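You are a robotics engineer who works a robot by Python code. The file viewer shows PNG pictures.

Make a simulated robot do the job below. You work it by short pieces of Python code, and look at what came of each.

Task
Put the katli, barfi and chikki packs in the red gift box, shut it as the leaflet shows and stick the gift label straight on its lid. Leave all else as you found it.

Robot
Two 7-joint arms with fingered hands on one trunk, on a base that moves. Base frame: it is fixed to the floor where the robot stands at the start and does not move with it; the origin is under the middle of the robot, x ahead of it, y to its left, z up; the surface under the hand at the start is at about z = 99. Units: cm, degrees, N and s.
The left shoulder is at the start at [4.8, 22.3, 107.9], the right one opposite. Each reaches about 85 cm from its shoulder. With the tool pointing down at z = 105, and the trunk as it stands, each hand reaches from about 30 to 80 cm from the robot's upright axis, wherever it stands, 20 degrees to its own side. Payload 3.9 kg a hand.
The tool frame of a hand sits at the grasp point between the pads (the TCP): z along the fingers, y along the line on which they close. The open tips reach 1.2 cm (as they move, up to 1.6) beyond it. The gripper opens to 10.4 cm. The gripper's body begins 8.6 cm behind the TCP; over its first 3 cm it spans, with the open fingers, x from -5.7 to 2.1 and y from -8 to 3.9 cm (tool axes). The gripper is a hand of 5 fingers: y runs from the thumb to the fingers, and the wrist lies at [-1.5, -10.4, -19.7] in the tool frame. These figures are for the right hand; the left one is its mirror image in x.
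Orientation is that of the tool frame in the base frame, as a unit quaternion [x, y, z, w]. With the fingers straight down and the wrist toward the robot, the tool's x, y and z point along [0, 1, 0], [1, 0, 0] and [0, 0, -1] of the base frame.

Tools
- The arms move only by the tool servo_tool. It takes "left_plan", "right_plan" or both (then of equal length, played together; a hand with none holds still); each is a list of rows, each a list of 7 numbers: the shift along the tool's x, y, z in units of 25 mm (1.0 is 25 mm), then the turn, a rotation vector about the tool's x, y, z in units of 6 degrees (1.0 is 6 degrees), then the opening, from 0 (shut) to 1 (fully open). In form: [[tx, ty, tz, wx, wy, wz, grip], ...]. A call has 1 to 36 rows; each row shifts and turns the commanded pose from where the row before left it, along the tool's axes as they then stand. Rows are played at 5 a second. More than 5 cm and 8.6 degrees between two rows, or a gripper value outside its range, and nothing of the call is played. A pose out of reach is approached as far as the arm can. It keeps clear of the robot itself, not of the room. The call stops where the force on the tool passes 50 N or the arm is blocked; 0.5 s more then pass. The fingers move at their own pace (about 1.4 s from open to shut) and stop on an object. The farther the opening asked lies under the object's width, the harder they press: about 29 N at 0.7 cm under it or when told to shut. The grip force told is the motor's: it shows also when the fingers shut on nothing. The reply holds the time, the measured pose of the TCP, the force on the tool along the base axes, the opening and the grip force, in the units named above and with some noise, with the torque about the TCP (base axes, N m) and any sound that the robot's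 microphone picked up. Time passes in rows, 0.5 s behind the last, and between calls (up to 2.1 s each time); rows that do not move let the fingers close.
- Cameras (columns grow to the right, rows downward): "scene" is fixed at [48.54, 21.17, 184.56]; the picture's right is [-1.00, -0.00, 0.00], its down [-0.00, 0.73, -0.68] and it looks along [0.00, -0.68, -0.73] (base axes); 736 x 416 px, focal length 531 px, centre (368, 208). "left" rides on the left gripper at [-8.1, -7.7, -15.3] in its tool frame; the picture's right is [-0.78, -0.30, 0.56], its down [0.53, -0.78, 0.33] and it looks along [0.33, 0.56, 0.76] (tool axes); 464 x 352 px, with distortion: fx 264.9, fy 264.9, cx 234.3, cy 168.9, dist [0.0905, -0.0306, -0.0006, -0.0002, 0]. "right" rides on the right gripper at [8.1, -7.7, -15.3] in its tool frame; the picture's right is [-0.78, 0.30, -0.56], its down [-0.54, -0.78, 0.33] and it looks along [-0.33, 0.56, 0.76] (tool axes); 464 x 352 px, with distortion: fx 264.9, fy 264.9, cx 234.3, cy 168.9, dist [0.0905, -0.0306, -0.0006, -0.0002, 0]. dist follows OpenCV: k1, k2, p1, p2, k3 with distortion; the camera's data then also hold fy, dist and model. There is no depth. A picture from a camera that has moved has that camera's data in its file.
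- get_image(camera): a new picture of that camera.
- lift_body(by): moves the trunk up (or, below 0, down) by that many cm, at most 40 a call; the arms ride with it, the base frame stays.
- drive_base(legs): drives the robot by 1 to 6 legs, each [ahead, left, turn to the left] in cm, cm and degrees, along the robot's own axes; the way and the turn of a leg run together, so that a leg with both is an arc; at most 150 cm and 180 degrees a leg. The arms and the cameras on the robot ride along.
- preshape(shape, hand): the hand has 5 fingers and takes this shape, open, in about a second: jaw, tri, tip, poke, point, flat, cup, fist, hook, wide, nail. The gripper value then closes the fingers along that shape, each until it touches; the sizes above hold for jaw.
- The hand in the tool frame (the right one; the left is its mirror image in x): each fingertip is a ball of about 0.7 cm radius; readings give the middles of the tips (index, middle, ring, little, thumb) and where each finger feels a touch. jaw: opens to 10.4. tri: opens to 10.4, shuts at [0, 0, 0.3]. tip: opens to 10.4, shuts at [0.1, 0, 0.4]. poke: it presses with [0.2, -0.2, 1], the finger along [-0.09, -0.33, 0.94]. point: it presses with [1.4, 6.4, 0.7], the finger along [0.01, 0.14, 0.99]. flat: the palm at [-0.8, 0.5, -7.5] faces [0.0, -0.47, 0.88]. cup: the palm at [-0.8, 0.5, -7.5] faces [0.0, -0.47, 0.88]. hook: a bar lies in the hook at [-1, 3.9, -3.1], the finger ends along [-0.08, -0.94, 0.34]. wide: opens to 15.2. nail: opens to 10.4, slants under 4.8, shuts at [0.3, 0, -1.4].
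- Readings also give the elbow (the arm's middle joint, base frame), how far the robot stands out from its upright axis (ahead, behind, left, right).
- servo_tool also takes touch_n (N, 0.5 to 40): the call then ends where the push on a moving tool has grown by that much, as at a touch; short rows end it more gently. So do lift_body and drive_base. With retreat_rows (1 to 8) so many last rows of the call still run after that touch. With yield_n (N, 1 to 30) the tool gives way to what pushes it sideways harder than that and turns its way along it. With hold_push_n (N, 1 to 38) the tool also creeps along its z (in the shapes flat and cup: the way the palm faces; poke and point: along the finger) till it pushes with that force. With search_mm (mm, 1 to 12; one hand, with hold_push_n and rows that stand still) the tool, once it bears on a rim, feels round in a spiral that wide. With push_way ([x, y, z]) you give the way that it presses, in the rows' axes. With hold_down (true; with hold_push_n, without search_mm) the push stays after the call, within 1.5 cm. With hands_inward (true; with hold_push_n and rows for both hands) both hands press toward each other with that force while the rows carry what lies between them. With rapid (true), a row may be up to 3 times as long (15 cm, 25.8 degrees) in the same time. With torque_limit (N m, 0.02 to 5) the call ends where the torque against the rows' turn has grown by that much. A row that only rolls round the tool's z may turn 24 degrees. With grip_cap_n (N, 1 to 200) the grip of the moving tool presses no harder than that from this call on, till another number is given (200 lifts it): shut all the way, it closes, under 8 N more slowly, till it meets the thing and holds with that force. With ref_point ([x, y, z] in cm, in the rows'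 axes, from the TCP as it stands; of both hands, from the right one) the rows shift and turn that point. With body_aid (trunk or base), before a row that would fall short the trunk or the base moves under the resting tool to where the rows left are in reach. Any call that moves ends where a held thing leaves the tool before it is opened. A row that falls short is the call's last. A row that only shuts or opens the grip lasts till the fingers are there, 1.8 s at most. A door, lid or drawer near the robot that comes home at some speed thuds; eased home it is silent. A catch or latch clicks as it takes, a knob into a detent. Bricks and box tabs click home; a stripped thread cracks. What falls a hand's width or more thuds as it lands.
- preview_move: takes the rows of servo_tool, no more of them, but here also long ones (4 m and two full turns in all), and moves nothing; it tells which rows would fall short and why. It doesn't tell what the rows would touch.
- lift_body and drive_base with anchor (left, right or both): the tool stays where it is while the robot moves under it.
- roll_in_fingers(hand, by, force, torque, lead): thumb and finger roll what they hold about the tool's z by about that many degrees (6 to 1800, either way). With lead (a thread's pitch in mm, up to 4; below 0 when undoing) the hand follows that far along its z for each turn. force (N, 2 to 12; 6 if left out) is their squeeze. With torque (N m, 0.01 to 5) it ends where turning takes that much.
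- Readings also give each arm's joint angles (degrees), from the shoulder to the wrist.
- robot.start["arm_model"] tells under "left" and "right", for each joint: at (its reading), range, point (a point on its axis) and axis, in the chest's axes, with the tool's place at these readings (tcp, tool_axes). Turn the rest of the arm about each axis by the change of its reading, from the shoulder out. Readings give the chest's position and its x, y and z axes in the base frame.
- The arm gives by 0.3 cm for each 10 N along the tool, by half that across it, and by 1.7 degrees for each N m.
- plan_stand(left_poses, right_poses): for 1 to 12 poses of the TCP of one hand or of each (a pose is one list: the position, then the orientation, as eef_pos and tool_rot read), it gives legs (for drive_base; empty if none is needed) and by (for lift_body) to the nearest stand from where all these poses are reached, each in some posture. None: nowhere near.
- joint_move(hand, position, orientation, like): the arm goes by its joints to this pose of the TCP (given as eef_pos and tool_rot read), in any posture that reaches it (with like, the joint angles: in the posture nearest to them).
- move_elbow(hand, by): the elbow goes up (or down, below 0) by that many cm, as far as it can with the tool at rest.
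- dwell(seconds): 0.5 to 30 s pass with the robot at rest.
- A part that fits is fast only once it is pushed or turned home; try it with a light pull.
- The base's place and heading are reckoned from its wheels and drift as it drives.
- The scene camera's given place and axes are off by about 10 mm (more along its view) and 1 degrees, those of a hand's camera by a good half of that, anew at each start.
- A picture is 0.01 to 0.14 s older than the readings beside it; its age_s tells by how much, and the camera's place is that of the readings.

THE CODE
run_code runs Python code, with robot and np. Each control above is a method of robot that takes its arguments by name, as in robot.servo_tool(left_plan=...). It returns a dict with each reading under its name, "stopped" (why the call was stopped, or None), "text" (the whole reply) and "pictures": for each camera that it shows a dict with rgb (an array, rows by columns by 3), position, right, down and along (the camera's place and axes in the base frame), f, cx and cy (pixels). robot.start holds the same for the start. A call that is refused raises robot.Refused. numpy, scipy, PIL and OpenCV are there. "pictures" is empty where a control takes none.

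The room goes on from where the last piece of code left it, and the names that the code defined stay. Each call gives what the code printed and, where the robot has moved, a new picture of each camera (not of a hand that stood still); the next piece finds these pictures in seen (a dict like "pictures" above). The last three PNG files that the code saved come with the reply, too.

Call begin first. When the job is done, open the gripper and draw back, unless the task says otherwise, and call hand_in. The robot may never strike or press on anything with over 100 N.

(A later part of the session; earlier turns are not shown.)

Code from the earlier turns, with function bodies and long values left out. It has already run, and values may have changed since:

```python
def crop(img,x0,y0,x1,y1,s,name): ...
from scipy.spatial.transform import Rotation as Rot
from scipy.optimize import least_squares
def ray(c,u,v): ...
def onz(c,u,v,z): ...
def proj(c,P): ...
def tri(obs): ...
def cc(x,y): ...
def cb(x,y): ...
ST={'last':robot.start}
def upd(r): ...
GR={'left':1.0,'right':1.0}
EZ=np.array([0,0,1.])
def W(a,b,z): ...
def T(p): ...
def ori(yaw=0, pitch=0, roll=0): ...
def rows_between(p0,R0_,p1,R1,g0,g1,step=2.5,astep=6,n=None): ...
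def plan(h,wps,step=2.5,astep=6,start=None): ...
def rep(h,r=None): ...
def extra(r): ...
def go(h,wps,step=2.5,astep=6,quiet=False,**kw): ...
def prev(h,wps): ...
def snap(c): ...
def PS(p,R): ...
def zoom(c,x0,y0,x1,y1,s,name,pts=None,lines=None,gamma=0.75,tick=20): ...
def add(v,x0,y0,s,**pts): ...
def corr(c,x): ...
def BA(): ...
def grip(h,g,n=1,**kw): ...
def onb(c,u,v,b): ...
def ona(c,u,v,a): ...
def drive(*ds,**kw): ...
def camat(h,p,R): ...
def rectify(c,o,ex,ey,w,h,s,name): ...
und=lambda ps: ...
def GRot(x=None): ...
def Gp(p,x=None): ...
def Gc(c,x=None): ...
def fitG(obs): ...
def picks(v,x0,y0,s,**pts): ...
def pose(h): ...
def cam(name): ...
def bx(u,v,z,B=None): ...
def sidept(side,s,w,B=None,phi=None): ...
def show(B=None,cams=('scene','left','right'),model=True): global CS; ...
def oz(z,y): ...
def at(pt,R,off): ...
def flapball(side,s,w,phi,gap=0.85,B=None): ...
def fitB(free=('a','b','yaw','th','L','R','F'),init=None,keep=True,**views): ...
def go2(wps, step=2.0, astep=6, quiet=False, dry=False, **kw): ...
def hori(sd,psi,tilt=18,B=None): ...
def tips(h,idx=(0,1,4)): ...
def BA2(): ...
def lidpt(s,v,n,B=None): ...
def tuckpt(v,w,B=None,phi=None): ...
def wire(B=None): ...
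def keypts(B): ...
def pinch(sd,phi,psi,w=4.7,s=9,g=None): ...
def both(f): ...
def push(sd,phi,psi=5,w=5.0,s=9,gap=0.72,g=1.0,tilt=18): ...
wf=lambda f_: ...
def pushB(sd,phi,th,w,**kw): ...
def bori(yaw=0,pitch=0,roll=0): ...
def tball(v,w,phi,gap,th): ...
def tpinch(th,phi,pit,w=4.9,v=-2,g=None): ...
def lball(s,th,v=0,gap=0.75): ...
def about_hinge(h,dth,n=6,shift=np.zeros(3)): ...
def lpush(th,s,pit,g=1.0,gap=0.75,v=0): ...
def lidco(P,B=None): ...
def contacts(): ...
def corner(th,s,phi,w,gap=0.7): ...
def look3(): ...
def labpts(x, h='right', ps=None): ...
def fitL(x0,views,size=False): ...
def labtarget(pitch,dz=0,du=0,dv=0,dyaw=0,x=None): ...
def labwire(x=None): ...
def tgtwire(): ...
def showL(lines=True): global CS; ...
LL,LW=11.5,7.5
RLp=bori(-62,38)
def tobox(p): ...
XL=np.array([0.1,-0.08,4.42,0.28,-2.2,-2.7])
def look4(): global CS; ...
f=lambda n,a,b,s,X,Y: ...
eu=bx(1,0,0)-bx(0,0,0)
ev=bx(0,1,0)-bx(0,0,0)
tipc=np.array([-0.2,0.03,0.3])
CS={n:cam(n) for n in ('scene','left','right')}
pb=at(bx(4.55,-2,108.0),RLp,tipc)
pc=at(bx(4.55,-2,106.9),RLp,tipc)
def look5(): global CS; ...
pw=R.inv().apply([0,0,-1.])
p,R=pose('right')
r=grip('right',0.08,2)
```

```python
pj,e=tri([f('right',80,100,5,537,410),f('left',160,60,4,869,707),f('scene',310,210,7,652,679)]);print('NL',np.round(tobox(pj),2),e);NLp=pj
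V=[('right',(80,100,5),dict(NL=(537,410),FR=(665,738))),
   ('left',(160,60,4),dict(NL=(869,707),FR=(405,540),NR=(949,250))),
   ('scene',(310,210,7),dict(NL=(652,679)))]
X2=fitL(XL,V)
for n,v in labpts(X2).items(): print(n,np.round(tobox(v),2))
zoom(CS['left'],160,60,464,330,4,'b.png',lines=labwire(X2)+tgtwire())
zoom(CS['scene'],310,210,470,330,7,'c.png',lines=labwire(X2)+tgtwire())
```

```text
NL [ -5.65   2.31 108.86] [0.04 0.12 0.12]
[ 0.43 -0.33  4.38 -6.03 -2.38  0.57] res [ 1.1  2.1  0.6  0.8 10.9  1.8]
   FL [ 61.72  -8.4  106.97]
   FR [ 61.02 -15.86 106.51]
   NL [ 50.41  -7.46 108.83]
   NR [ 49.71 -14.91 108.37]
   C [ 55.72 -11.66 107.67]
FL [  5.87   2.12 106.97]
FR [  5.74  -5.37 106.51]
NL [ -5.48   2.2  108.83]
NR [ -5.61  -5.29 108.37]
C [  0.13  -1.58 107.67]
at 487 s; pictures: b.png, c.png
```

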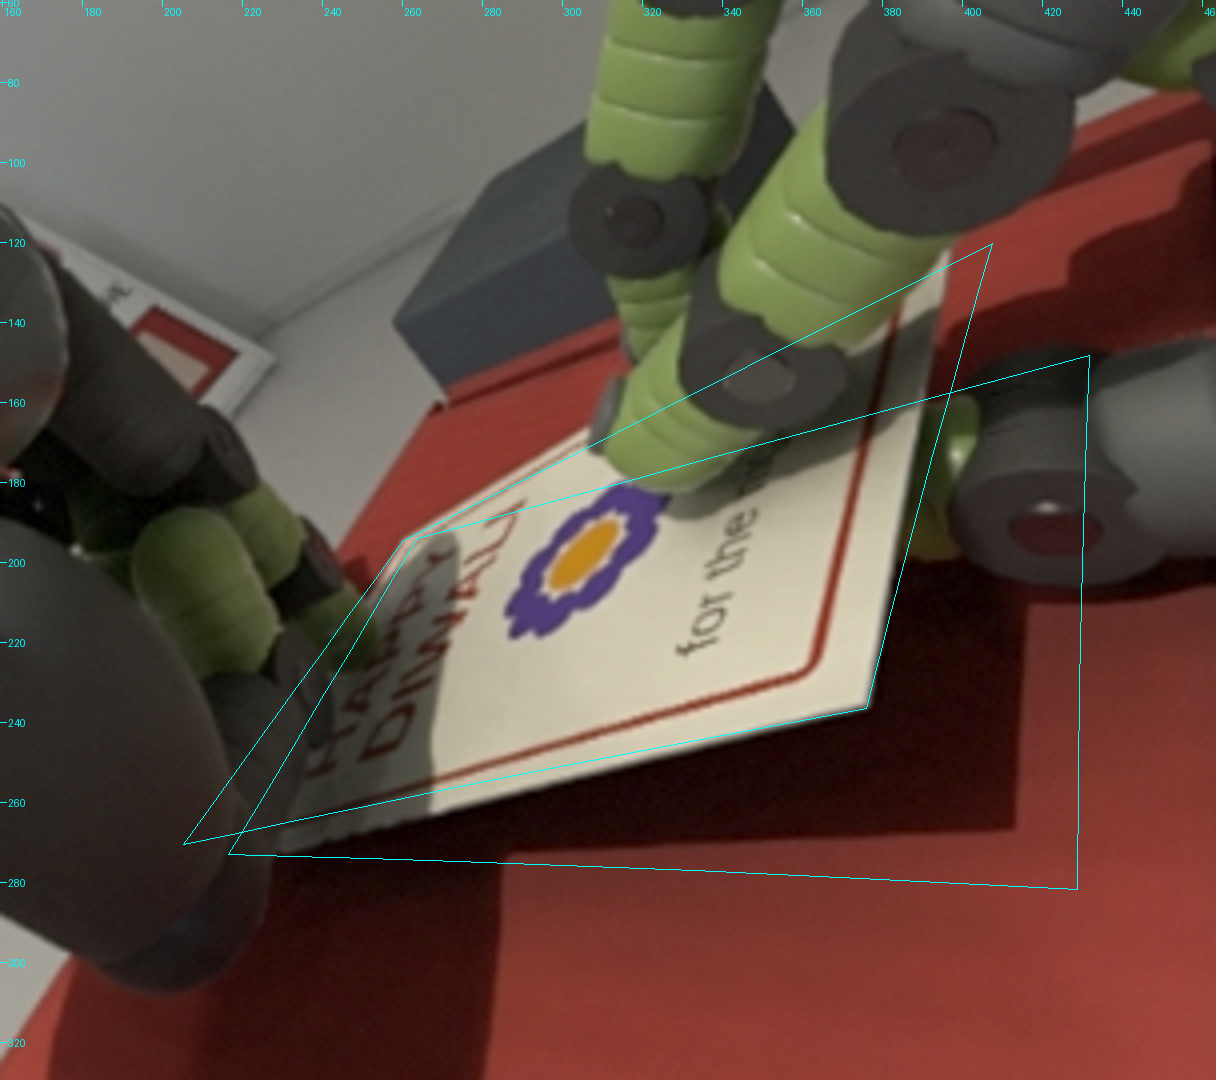

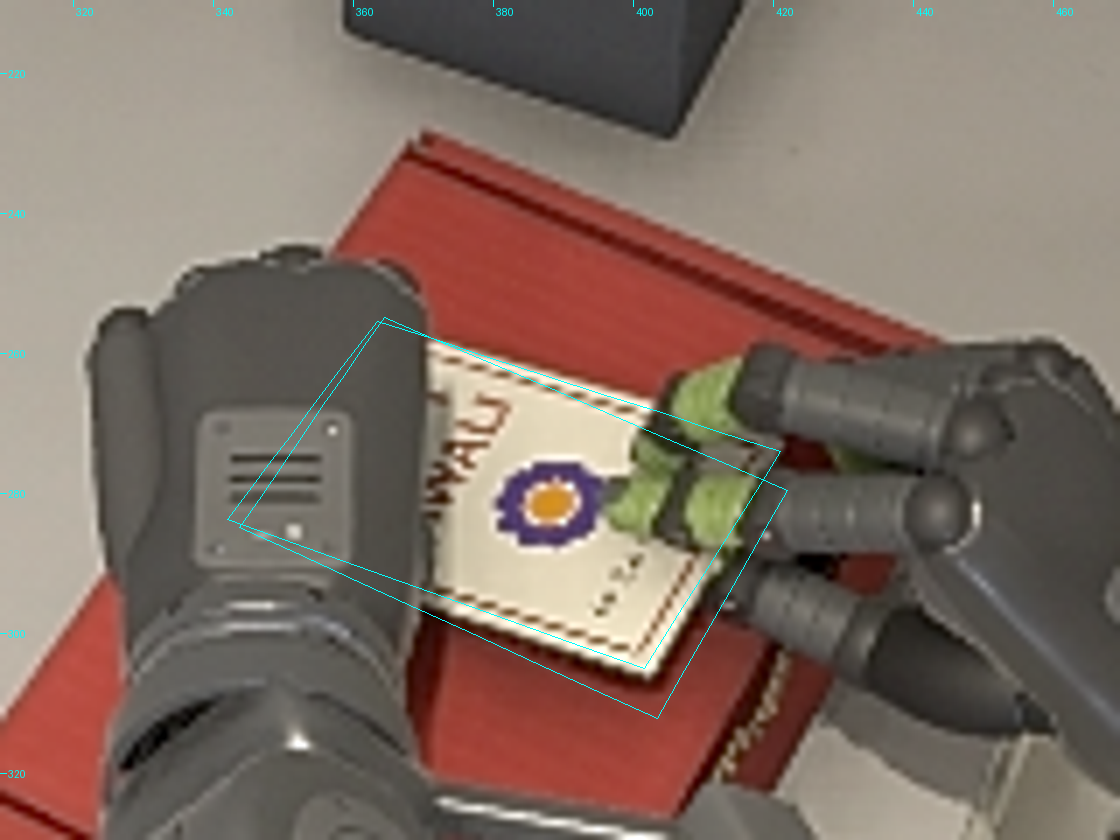

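```python
def labB(x):
    u,v,z,yaw,pit,roll=x[:6]
    Rl=Rot.from_euler('ZYX',[yaw,pit,roll],degrees=True)
    k={'FL':[0,LW/2,0],'FR':[0,-LW/2,0],'NL':[-LL,LW/2,0],'NR':[-LL,-LW/2,0],'C':[-LL/2,0,0]}
    return {n:bx(*(np.array([u,v,z])+Rl.apply(q))) for n,q in k.items()}
EDG={'L':('FL','NL'),'R':('FR','NR'),'F':('FL','FR'),'N':('NL','NR')}
def fitE(views,x0=(5.7,-2,106.45,0,12,0),wp=(0,0,0,0,0,0)):
    def res(x):
        k=labB(x);r=[]
        for n,(a,b,s),pts in views:
            for m,X,Y in pts:
                px=np.array([a+X/s-.5,b+Y/s-.5])
                if m in EDG:
                    o,d=ray(CS[n],*px);nn=np.cross(k[EDG[m][0]]-o,k[EDG[m][1]]-o);r.append([d@nn/np.linalg.norm(nn)*CS[n]['f']])
                else: r.append(proj(CS[n],k[m])[0]-px)
        return np.concatenate(r+[(np.array(x)-x0)*wp])
    s=least_squares(res,list(x0),loss='soft_l1')
    print('u,v,z,yaw,pitch,roll',np.round(s.x,2),'res',np.round(s.fun[:-6],1))
    for n,v in labB(s.x).items(): print('  ',n,np.round(tobox(v),2))
    return s.x
def lw(x):
    k=labB(x);return [[k['FL'],k['FR'],k['NR'],k['NL'],k['FL']]]
V=[('right',(80,100,5),[('NL',537,410),('L',340,560),('N',915,612)]),
   ('left',(160,60,4),[('NL',869,707),('L',285,852),('L',435,812),('N',945,275),('R',588,428),('R',420,532),('F',385,570)]),
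   ('scene',(310,210,7),[('NL',652,679),('L',425,607),('R',430,341),('R',645,400)])]
XE=fitE(V)
zoom(CS['left'],160,60,464,330,4,'b.png',lines=lw(XE))
```

```text
u,v,z,yaw,pitch,roll [  5.73  -1.56 106.47  -0.19  12.21  -0.83] res [ 0.4  0.4  0.8  0.7 -0.   0.3  0.  -0.2 -0.2 -0.4  0.  -0.1 -1.  -1.3  1.1  0.5  0.2]
   FL [  5.73   2.19 106.42]
   FR [  5.73  -5.31 106.53]
   NL [ -5.51   2.22 108.85]
   NR [ -5.51  -5.28 108.96]
   C [  0.11  -1.55 107.69]
at 487 s; pictures: b.png
```

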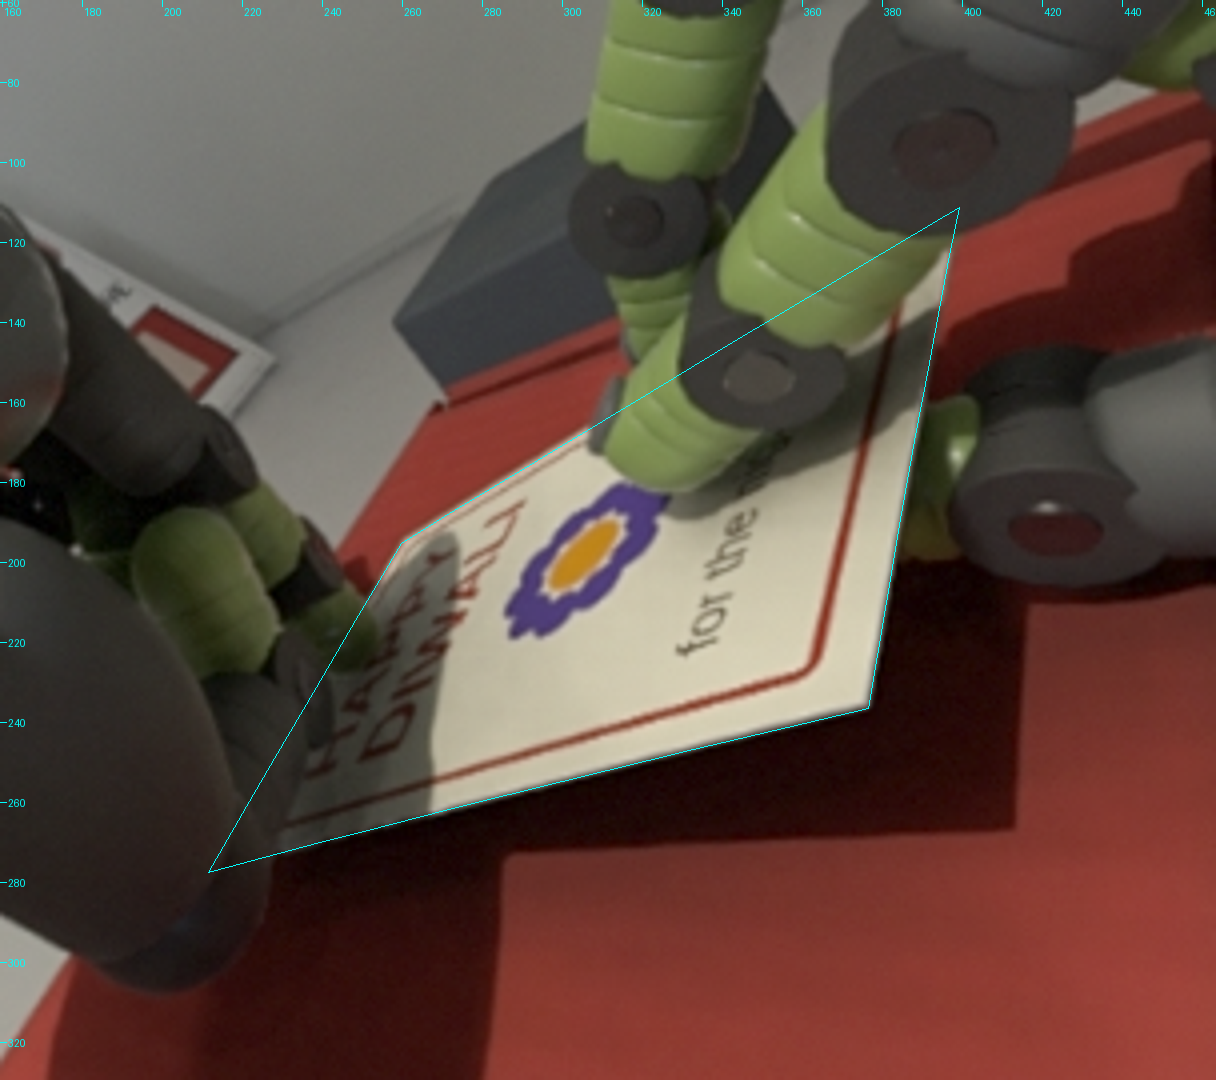

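```python
print(ST['last']['left_fingertips'],GR)
r=grip('right',0.0,3,grip_cap_n=10)
rep('left');print(ST['last']['left_fingertips'])
p,R=pose('left')
r=go('left',[(p+0.8*EZ,R,None)],step=0.2,astep=3)
print(ST['last']['left_fingertips']);rep('right')
look5()
```

```text
[[-0.33, -0.35, 0.06], [0.87, -0.3, -4.73], [2.47, -0.74, -5.48], [3.74, -0.94, -6.22], [-0.64, -0.3, -4.07]] {'left': 1.0, 'right': 0.08}
  > left_touch: [[-0.54, -0.92, 0.49], -, -, -, -]
  > right_touch: [[0.8, -0.55, 0.29], [-1.07, -0.36, 0.24], -, -, [0.02, -0.47, 0.16]]
  > right joints allow a turn about the tool's z of: [110.0, -140.0]
right T [ 51.65 -12.08 109.07] z [ 0.96 -0.03 -0.26] y [ 0.26 -0.07  0.96] F [-1.02  0.11  0.8 ] w 0.01 gf 10.0 q [ 56.  20. -87.  98. -57. -78. 103.] el [ 18.37 -39.62 107.48] stop None
  tips [[0.78, -0.17, 0.32], [-0.89, 0.18, 0.09], [-2.51, -0.69, -5.97], [-3.65, -0.86, -6.56], [0.11, -1.14, 0.14]]
left T [ 60.25 -12.25 107.72] z [ 0.25 -0.56 -0.79] y [ 0.32 -0.72  0.62] F [ 0.93 -1.45  3.3 ] w 0.02 gf 0.0 q [ 56.  16. -34.  66.  86. -48. -46.] el [ 27.13  21.02 108.71] stop None
[[-0.27, -0.77, 0.0], [0.87, -0.3, -4.73], [2.47, -0.74, -5.48], [3.74, -0.94, -6.22], [-0.64, -0.3, -4.07]]
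  > right_touch: [[0.76, -0.57, 0.31], [-0.97, -0.31, 0.23], -, -, [0.11, -0.48, 0.13]]
  > left joints allow a turn about the tool's z of: [50.0, -170.0]
left T [ 60.19 -12.24 108.47] z [ 0.25 -0.56 -0.79] y [ 0.32 -0.72  0.61] F [ 0.2  0.3 -0.1] w 0.02 gf 0.1 q [ 56.  16. -34.  67.  86. -49. -45.] el [ 27.1   21.36 108.87] stop None
[[-0.28, -0.03, 0.33], [0.87, -0.3, -4.73], [2.47, -0.74, -5.48], [3.74, -0.94, -6.22], [-0.64, -0.3, -4.07]]
right T [ 51.66 -12.07 109.11] z [ 0.97 -0.03 -0.26] y [ 0.26 -0.07  0.96] F [-0.18  0.68  0.3 ] w 0.01 gf 9.5 q [ 56.  20. -87.  98. -57. -78. 103.] el [ 18.34 -39.98 107.64] stop None
at 490 s; pictures: scene, right, left, a.png, b.png, c.png
```

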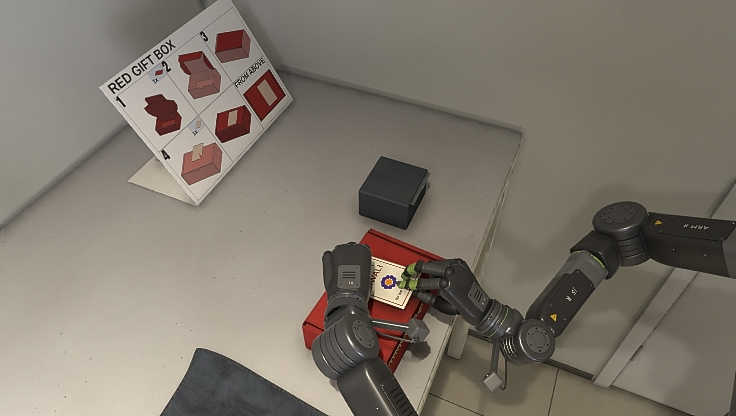

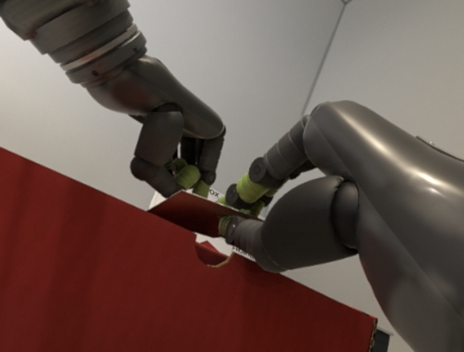

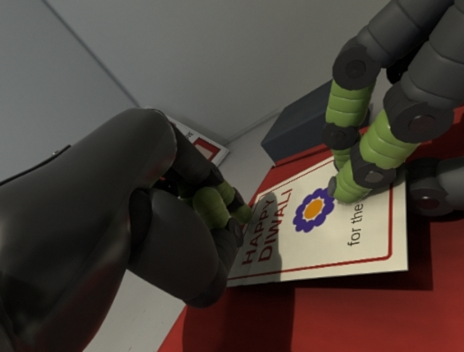

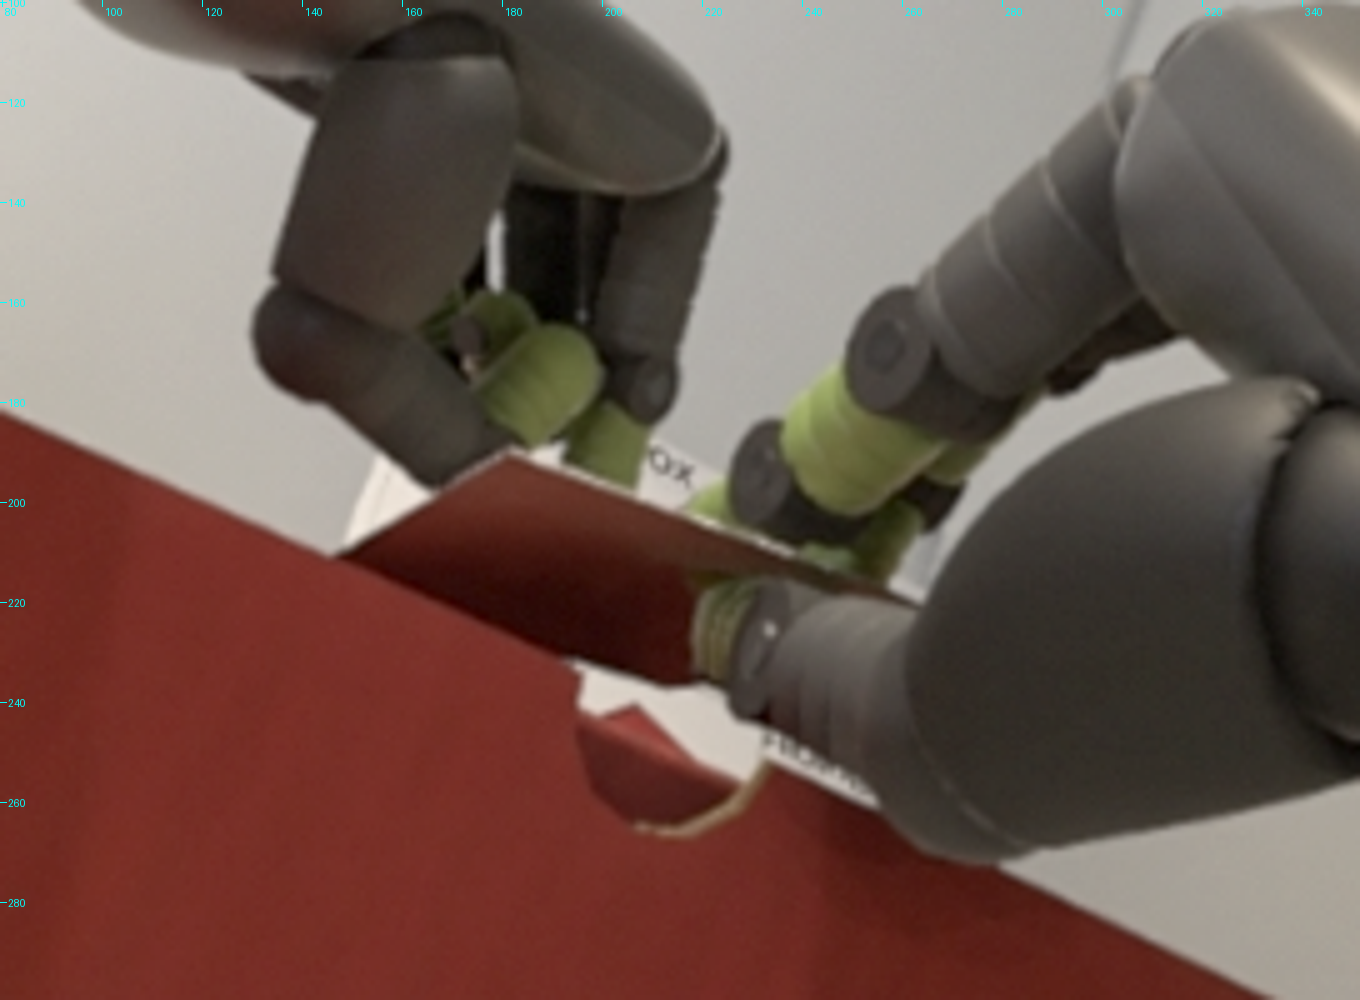

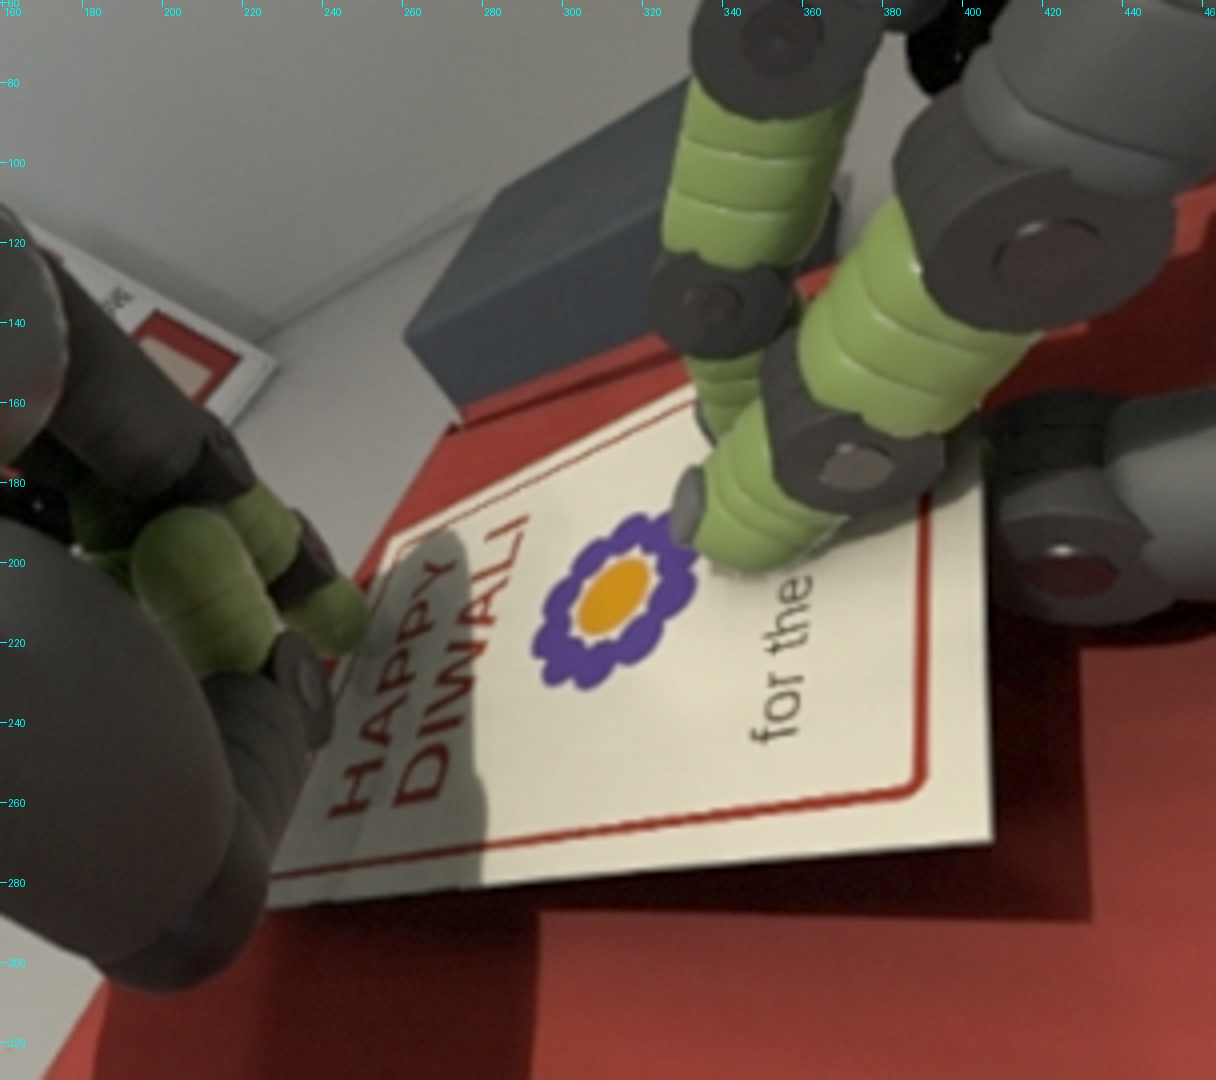

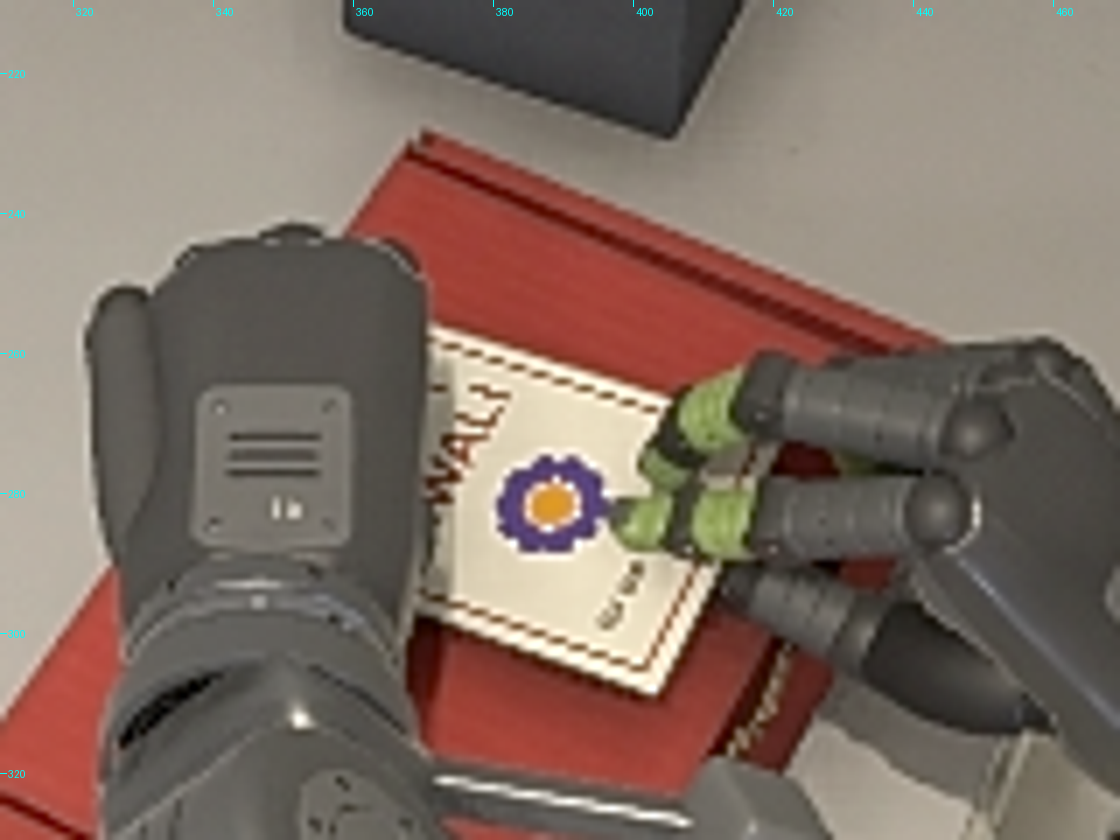

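```python
V=[('right',(80,100,5),[('NL',511,455),('L',340,554),('N',915,604),('FR',668,686),('F',575,660)]),
   ('left',(160,60,4),[('NL',993,842),('L',275,909),('L',485,888),('N',983,480),('R',690,386),('FR',391,539),('F',335,685)]),
   ('scene',(310,210,7),[('NL',657,697),('L',420,613),('R',430,323),('R',670,397)])]
XE=fitE(V)
zoom(CS['left'],160,60,464,330,4,'b.png',lines=lw(XE))
def toXL(xe):
    k=labB(xe);p,R=pose('right')
    ez=(k['FL']-k['NL'])/LL;ex=(k['FL']-k['FR'])/LW;ey=np.cross(ez,ex)
    Rl=R.inv()*Rot.from_matrix(np.stack([ex,ey,ez],1))
    return np.concatenate([R.inv().apply(k['C']-p),np.degrees(Rl.as_rotvec())])
print(np.round(toXL(XE),2))
```

```text
u,v,z,yaw,pitch,roll [  5.64  -1.44 107.03  -0.23   9.24  -8.08] res [ 1.  -0.1 -0.6  1.3 -0.5  0.6 -0.4  0.3  1.   0.5  0.4  0.  -0.3 -0.3  0.8  0.9 -0.6 -1.1  0.9  0.3  0. ]
   FL [  5.57   2.28 106.51]
   FR [  5.71  -5.15 107.55]
   NL [ -5.78   2.32 108.36]
   NR [ -5.64  -5.1  109.4 ]
   C [ -0.03  -1.41 107.96]
[  0.71  -0.15   4.05  -5.62  -2.87 -11.06]
at 490 s; pictures: b.png
```

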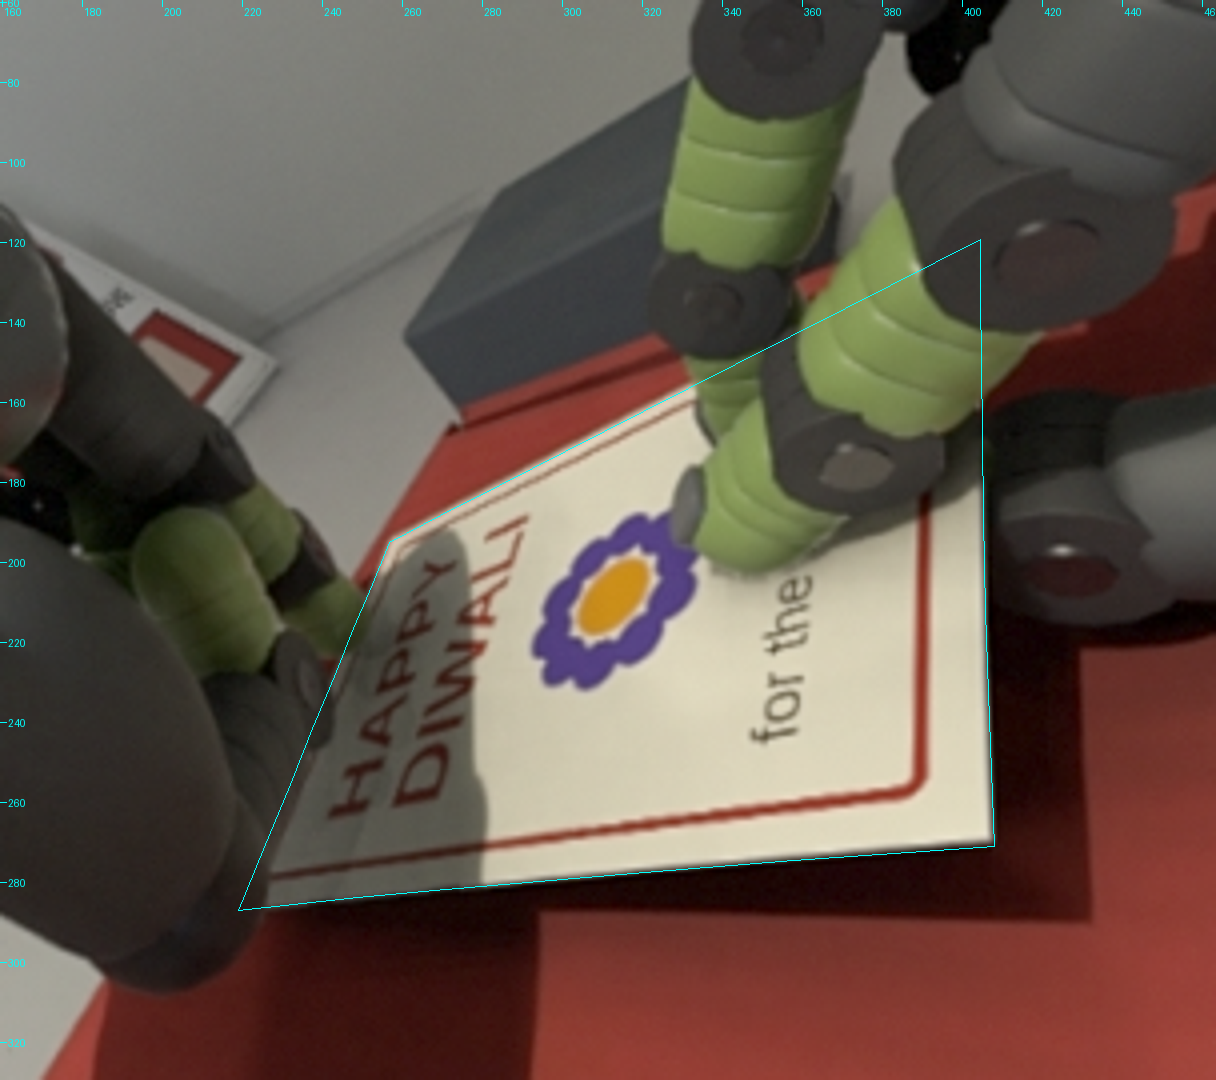

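```python
XL=toXL(XE)
p,R=pose('left')
r=go('left',[(p+1.5*EZ+0.5*ev,R,None)],step=0.5,astep=3,quiet=True)
p,R=pose('right')
p5,R5=labtarget(77,0.7,du=0.1,dv=-0.05)
r=go('right',[(p+0.5*EZ,R,None),(p5,R5,None)],step=0.25,astep=1.2,touch_n=2)
for n,v in labpts(XL).items(): print(n,np.round(tobox(v),2))
look5()
```

```text
> right_touch: [[0.75, -0.61, 0.37], [-1.07, -0.17, 0.18], -, -, [0.23, -0.56, 0.21]]
  > right joints allow a turn about the tool's z of: [100.0, -140.0]
right T [ 51.9  -12.65 109.45] z [ 0.95 -0.01 -0.31] y [ 0.3  -0.22  0.93] F [-0.51 -0.32  0.  ] w 0.01 gf 10.3 q [ 54.  19. -83.  99. -53. -79. 106.] el [ 18.23 -39.72 106.97] stop None
FL [  5.79   1.89 106.92]
FR [  5.81  -5.61 106.88]
NL [ -5.42   1.85 109.49]
NR [ -5.4   -5.65 109.45]
C [  0.2   -1.88 108.19]
at 494 s; pictures: scene, right, left, a.png, b.png, c.png
```

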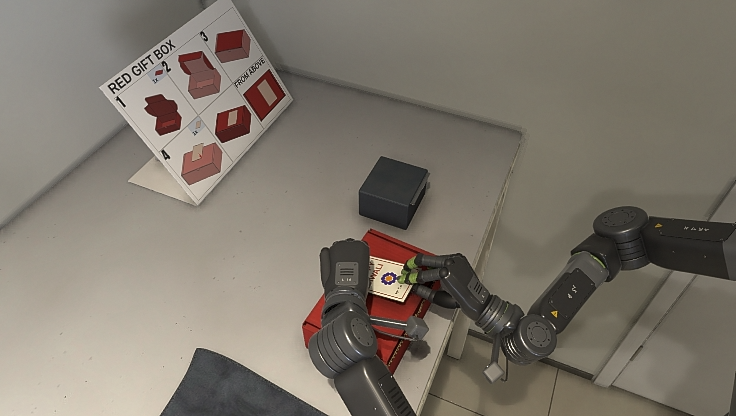

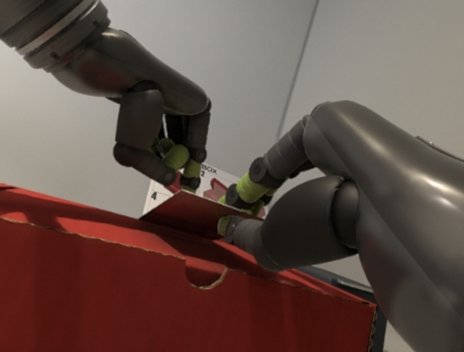

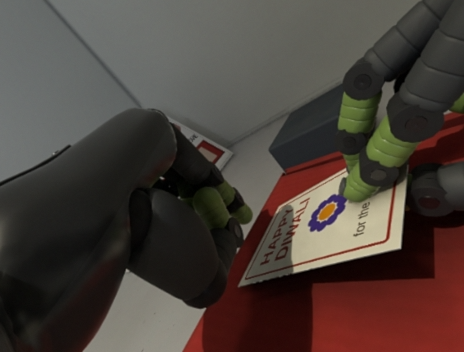

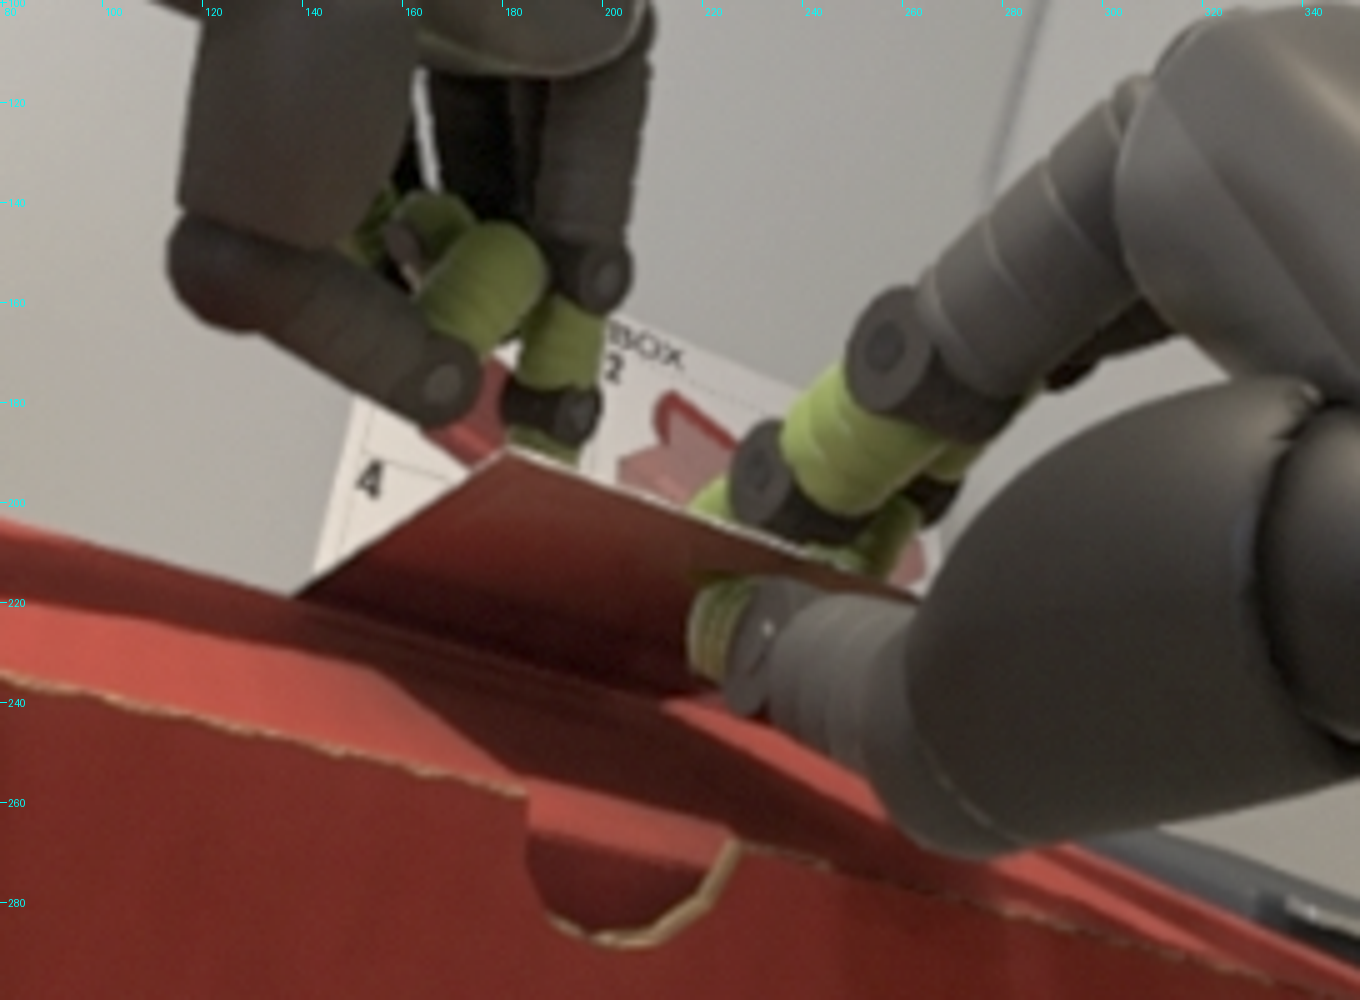

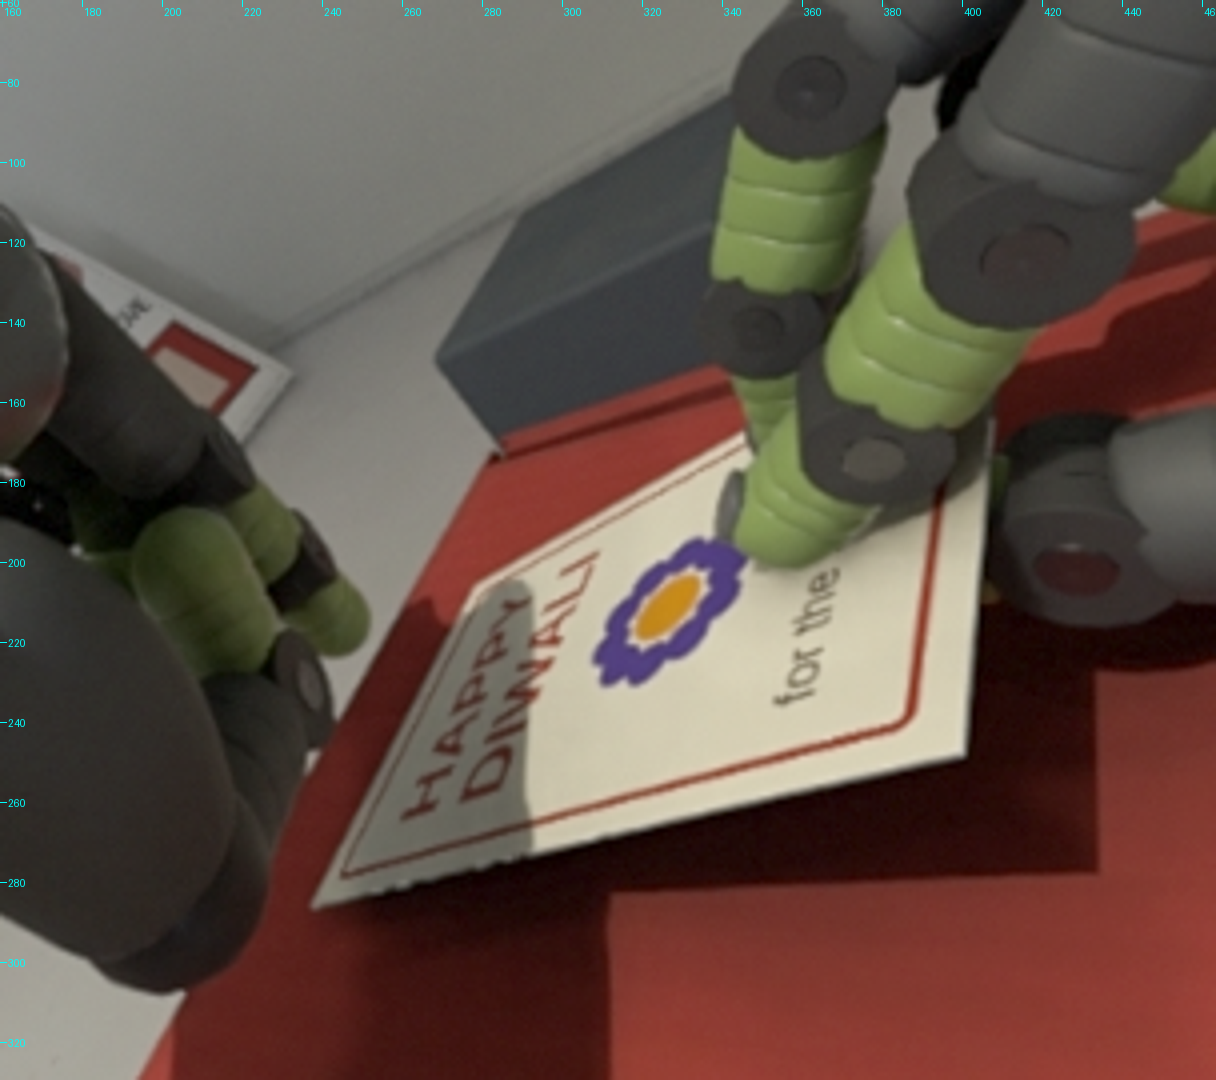

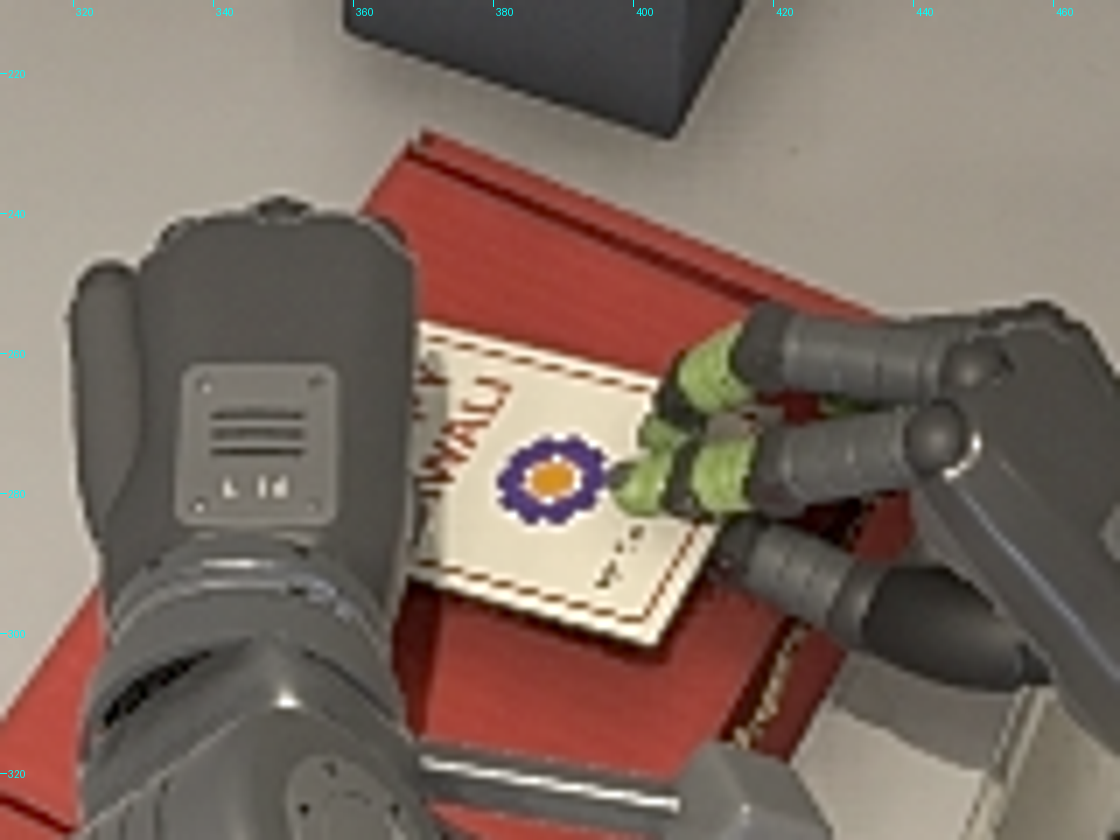

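```python
V=[('right',(80,100,5),[('NL',508,453),('L',300,592),('N',915,600),('FR',665,700)]),
   ('left',(160,60,4),[('NL',967,757),('FL',311,909),('N',996,425),('R',742,432),('FR',471,587)]),
   ('scene',(310,210,7),[('NL',657,647),('L',412,579),('R',422,320),('R',655,379)])]
XE=fitE(V)
print(np.round(toXL(XE),2),np.round(XL,2))
```

```text
u,v,z,yaw,pitch,roll [  5.66  -1.8  106.65   0.34  14.36  -0.38] res [ 0.7  0.2  0.   1.1 -0.7  0.1  0.1  0.5 -0.  -0.5  0.  -0.3  0.1  0.1 -0.6 -0.5  0.5 -0.4 -0.1]
   FL [  5.63   1.95 106.63]
   FR [  5.69  -5.55 106.68]
   NL [ -5.51   1.89 109.48]
   NR [ -5.45  -5.61 109.53]
   C [  0.09  -1.83 108.08]
[  0.74  -0.29   3.99  -4.16  -2.92 -11.7 ] [  0.71  -0.15   4.05  -5.62  -2.87 -11.06]
at 494 s; pictures: none, as the robot has not moved
```

```python
p,R=pose('right')
r=go('right',[(p+0.22*eu-0.32*ev,R,None),(p+0.22*eu-0.32*ev-0.4*EZ,R,None)],step=0.15,astep=1.2,touch_n=2)
tipc=np.array([-0.25,0.0,0.33])
pb=at(bx(4.7,-2.15,108.1),RLp,tipc);pc=at(bx(4.7,-2.15,107.2),RLp,tipc)
r=go('left',[(pb,RLp,None)],step=0.4,astep=3,touch_n=3,quiet=True)
r=go('left',[(pc,RLp,None)],step=0.08,astep=3,touch_n=1.5)
r=upd(robot.dwell(seconds=1.0));extra(r);rep('left');rep('right');print(r['left_fingertips'][0])
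print([np.round(tobox(t),2) for t in tips('left',(0,))])
look5()
```

```text
> right_touch: [[0.79, -0.61, 0.27], [-1.17, -0.28, 0.2], -, -, [0.21, -0.54, 0.21]]
  > right joints allow a turn about the tool's z of: [100.0, -140.0]
right T [ 51.96 -13.01 109.06] z [ 0.95 -0.01 -0.31] y [ 0.3  -0.21  0.93] F [-0.59 -0.14  0.1 ] w 0.01 gf 10.0 q [ 54.  19. -83.  99. -53. -78. 106.] el [ 17.77 -39.74 106.92] stop None
  > left_touch: [[-0.29, -0.12, 0.84], -, -, -, -]
  > right_touch: [[0.65, -0.54, 0.37], [-1.07, -0.21, 0.17], -, -, [0.17, -0.42, 0.19]]
  > left joints allow a turn about the tool's z of: [40.0, -170.0]
  > stopped in row 12 (left hand): the force on the tool changed by as much as was asked; the commanded pose now lies on the row's line, as far along as the tool got
left T [ 60.5  -12.25 107.57] z [ 0.25 -0.56 -0.79] y [ 0.31 -0.73  0.61] F [-0.24 -0.21  1.3 ] w 0.02 gf 0.0 q [ 56.  16. -33.  65.  87. -49. -48.] el [ 27.5   20.59 108.65] stop stopped in row 12 (left hand): the force on the tool changed by as much as was asked; the commanded pose now lies on the row's line, as far along as the tool got
  > left_touch: [[-0.25, -0.27, 0.72], -, -, -, -]
  > right_touch: [[0.67, -0.53, 0.39], [-1.08, -0.16, 0.16], -, -, [0.21, -0.5, 0.17]]
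left T [ 60.5  -12.27 107.59] z [ 0.25 -0.56 -0.79] y [ 0.31 -0.73  0.61] F [0.78 0.22 1.7 ] w 0.02 gf 0.0 q [ 56.  16. -33.  65.  87. -49. -48.] el [ 27.5   20.59 108.65] stop None
right T [ 51.98 -13.04 109.04] z [ 0.95 -0.01 -0.31] y [ 0.3  -0.21  0.93] F [-0.08  0.18 -0.3 ] w 0.01 gf 9.8 q [ 54.  19. -83.  99. -53. -78. 106.] el [ 17.77 -39.74 106.92] stop None
[-0.29, 0.14, 0.32]
[array([  4.83,  -2.24, 107.42])]
at 500 s; pictures: scene, right, left, a.png, b.png, c.png
```

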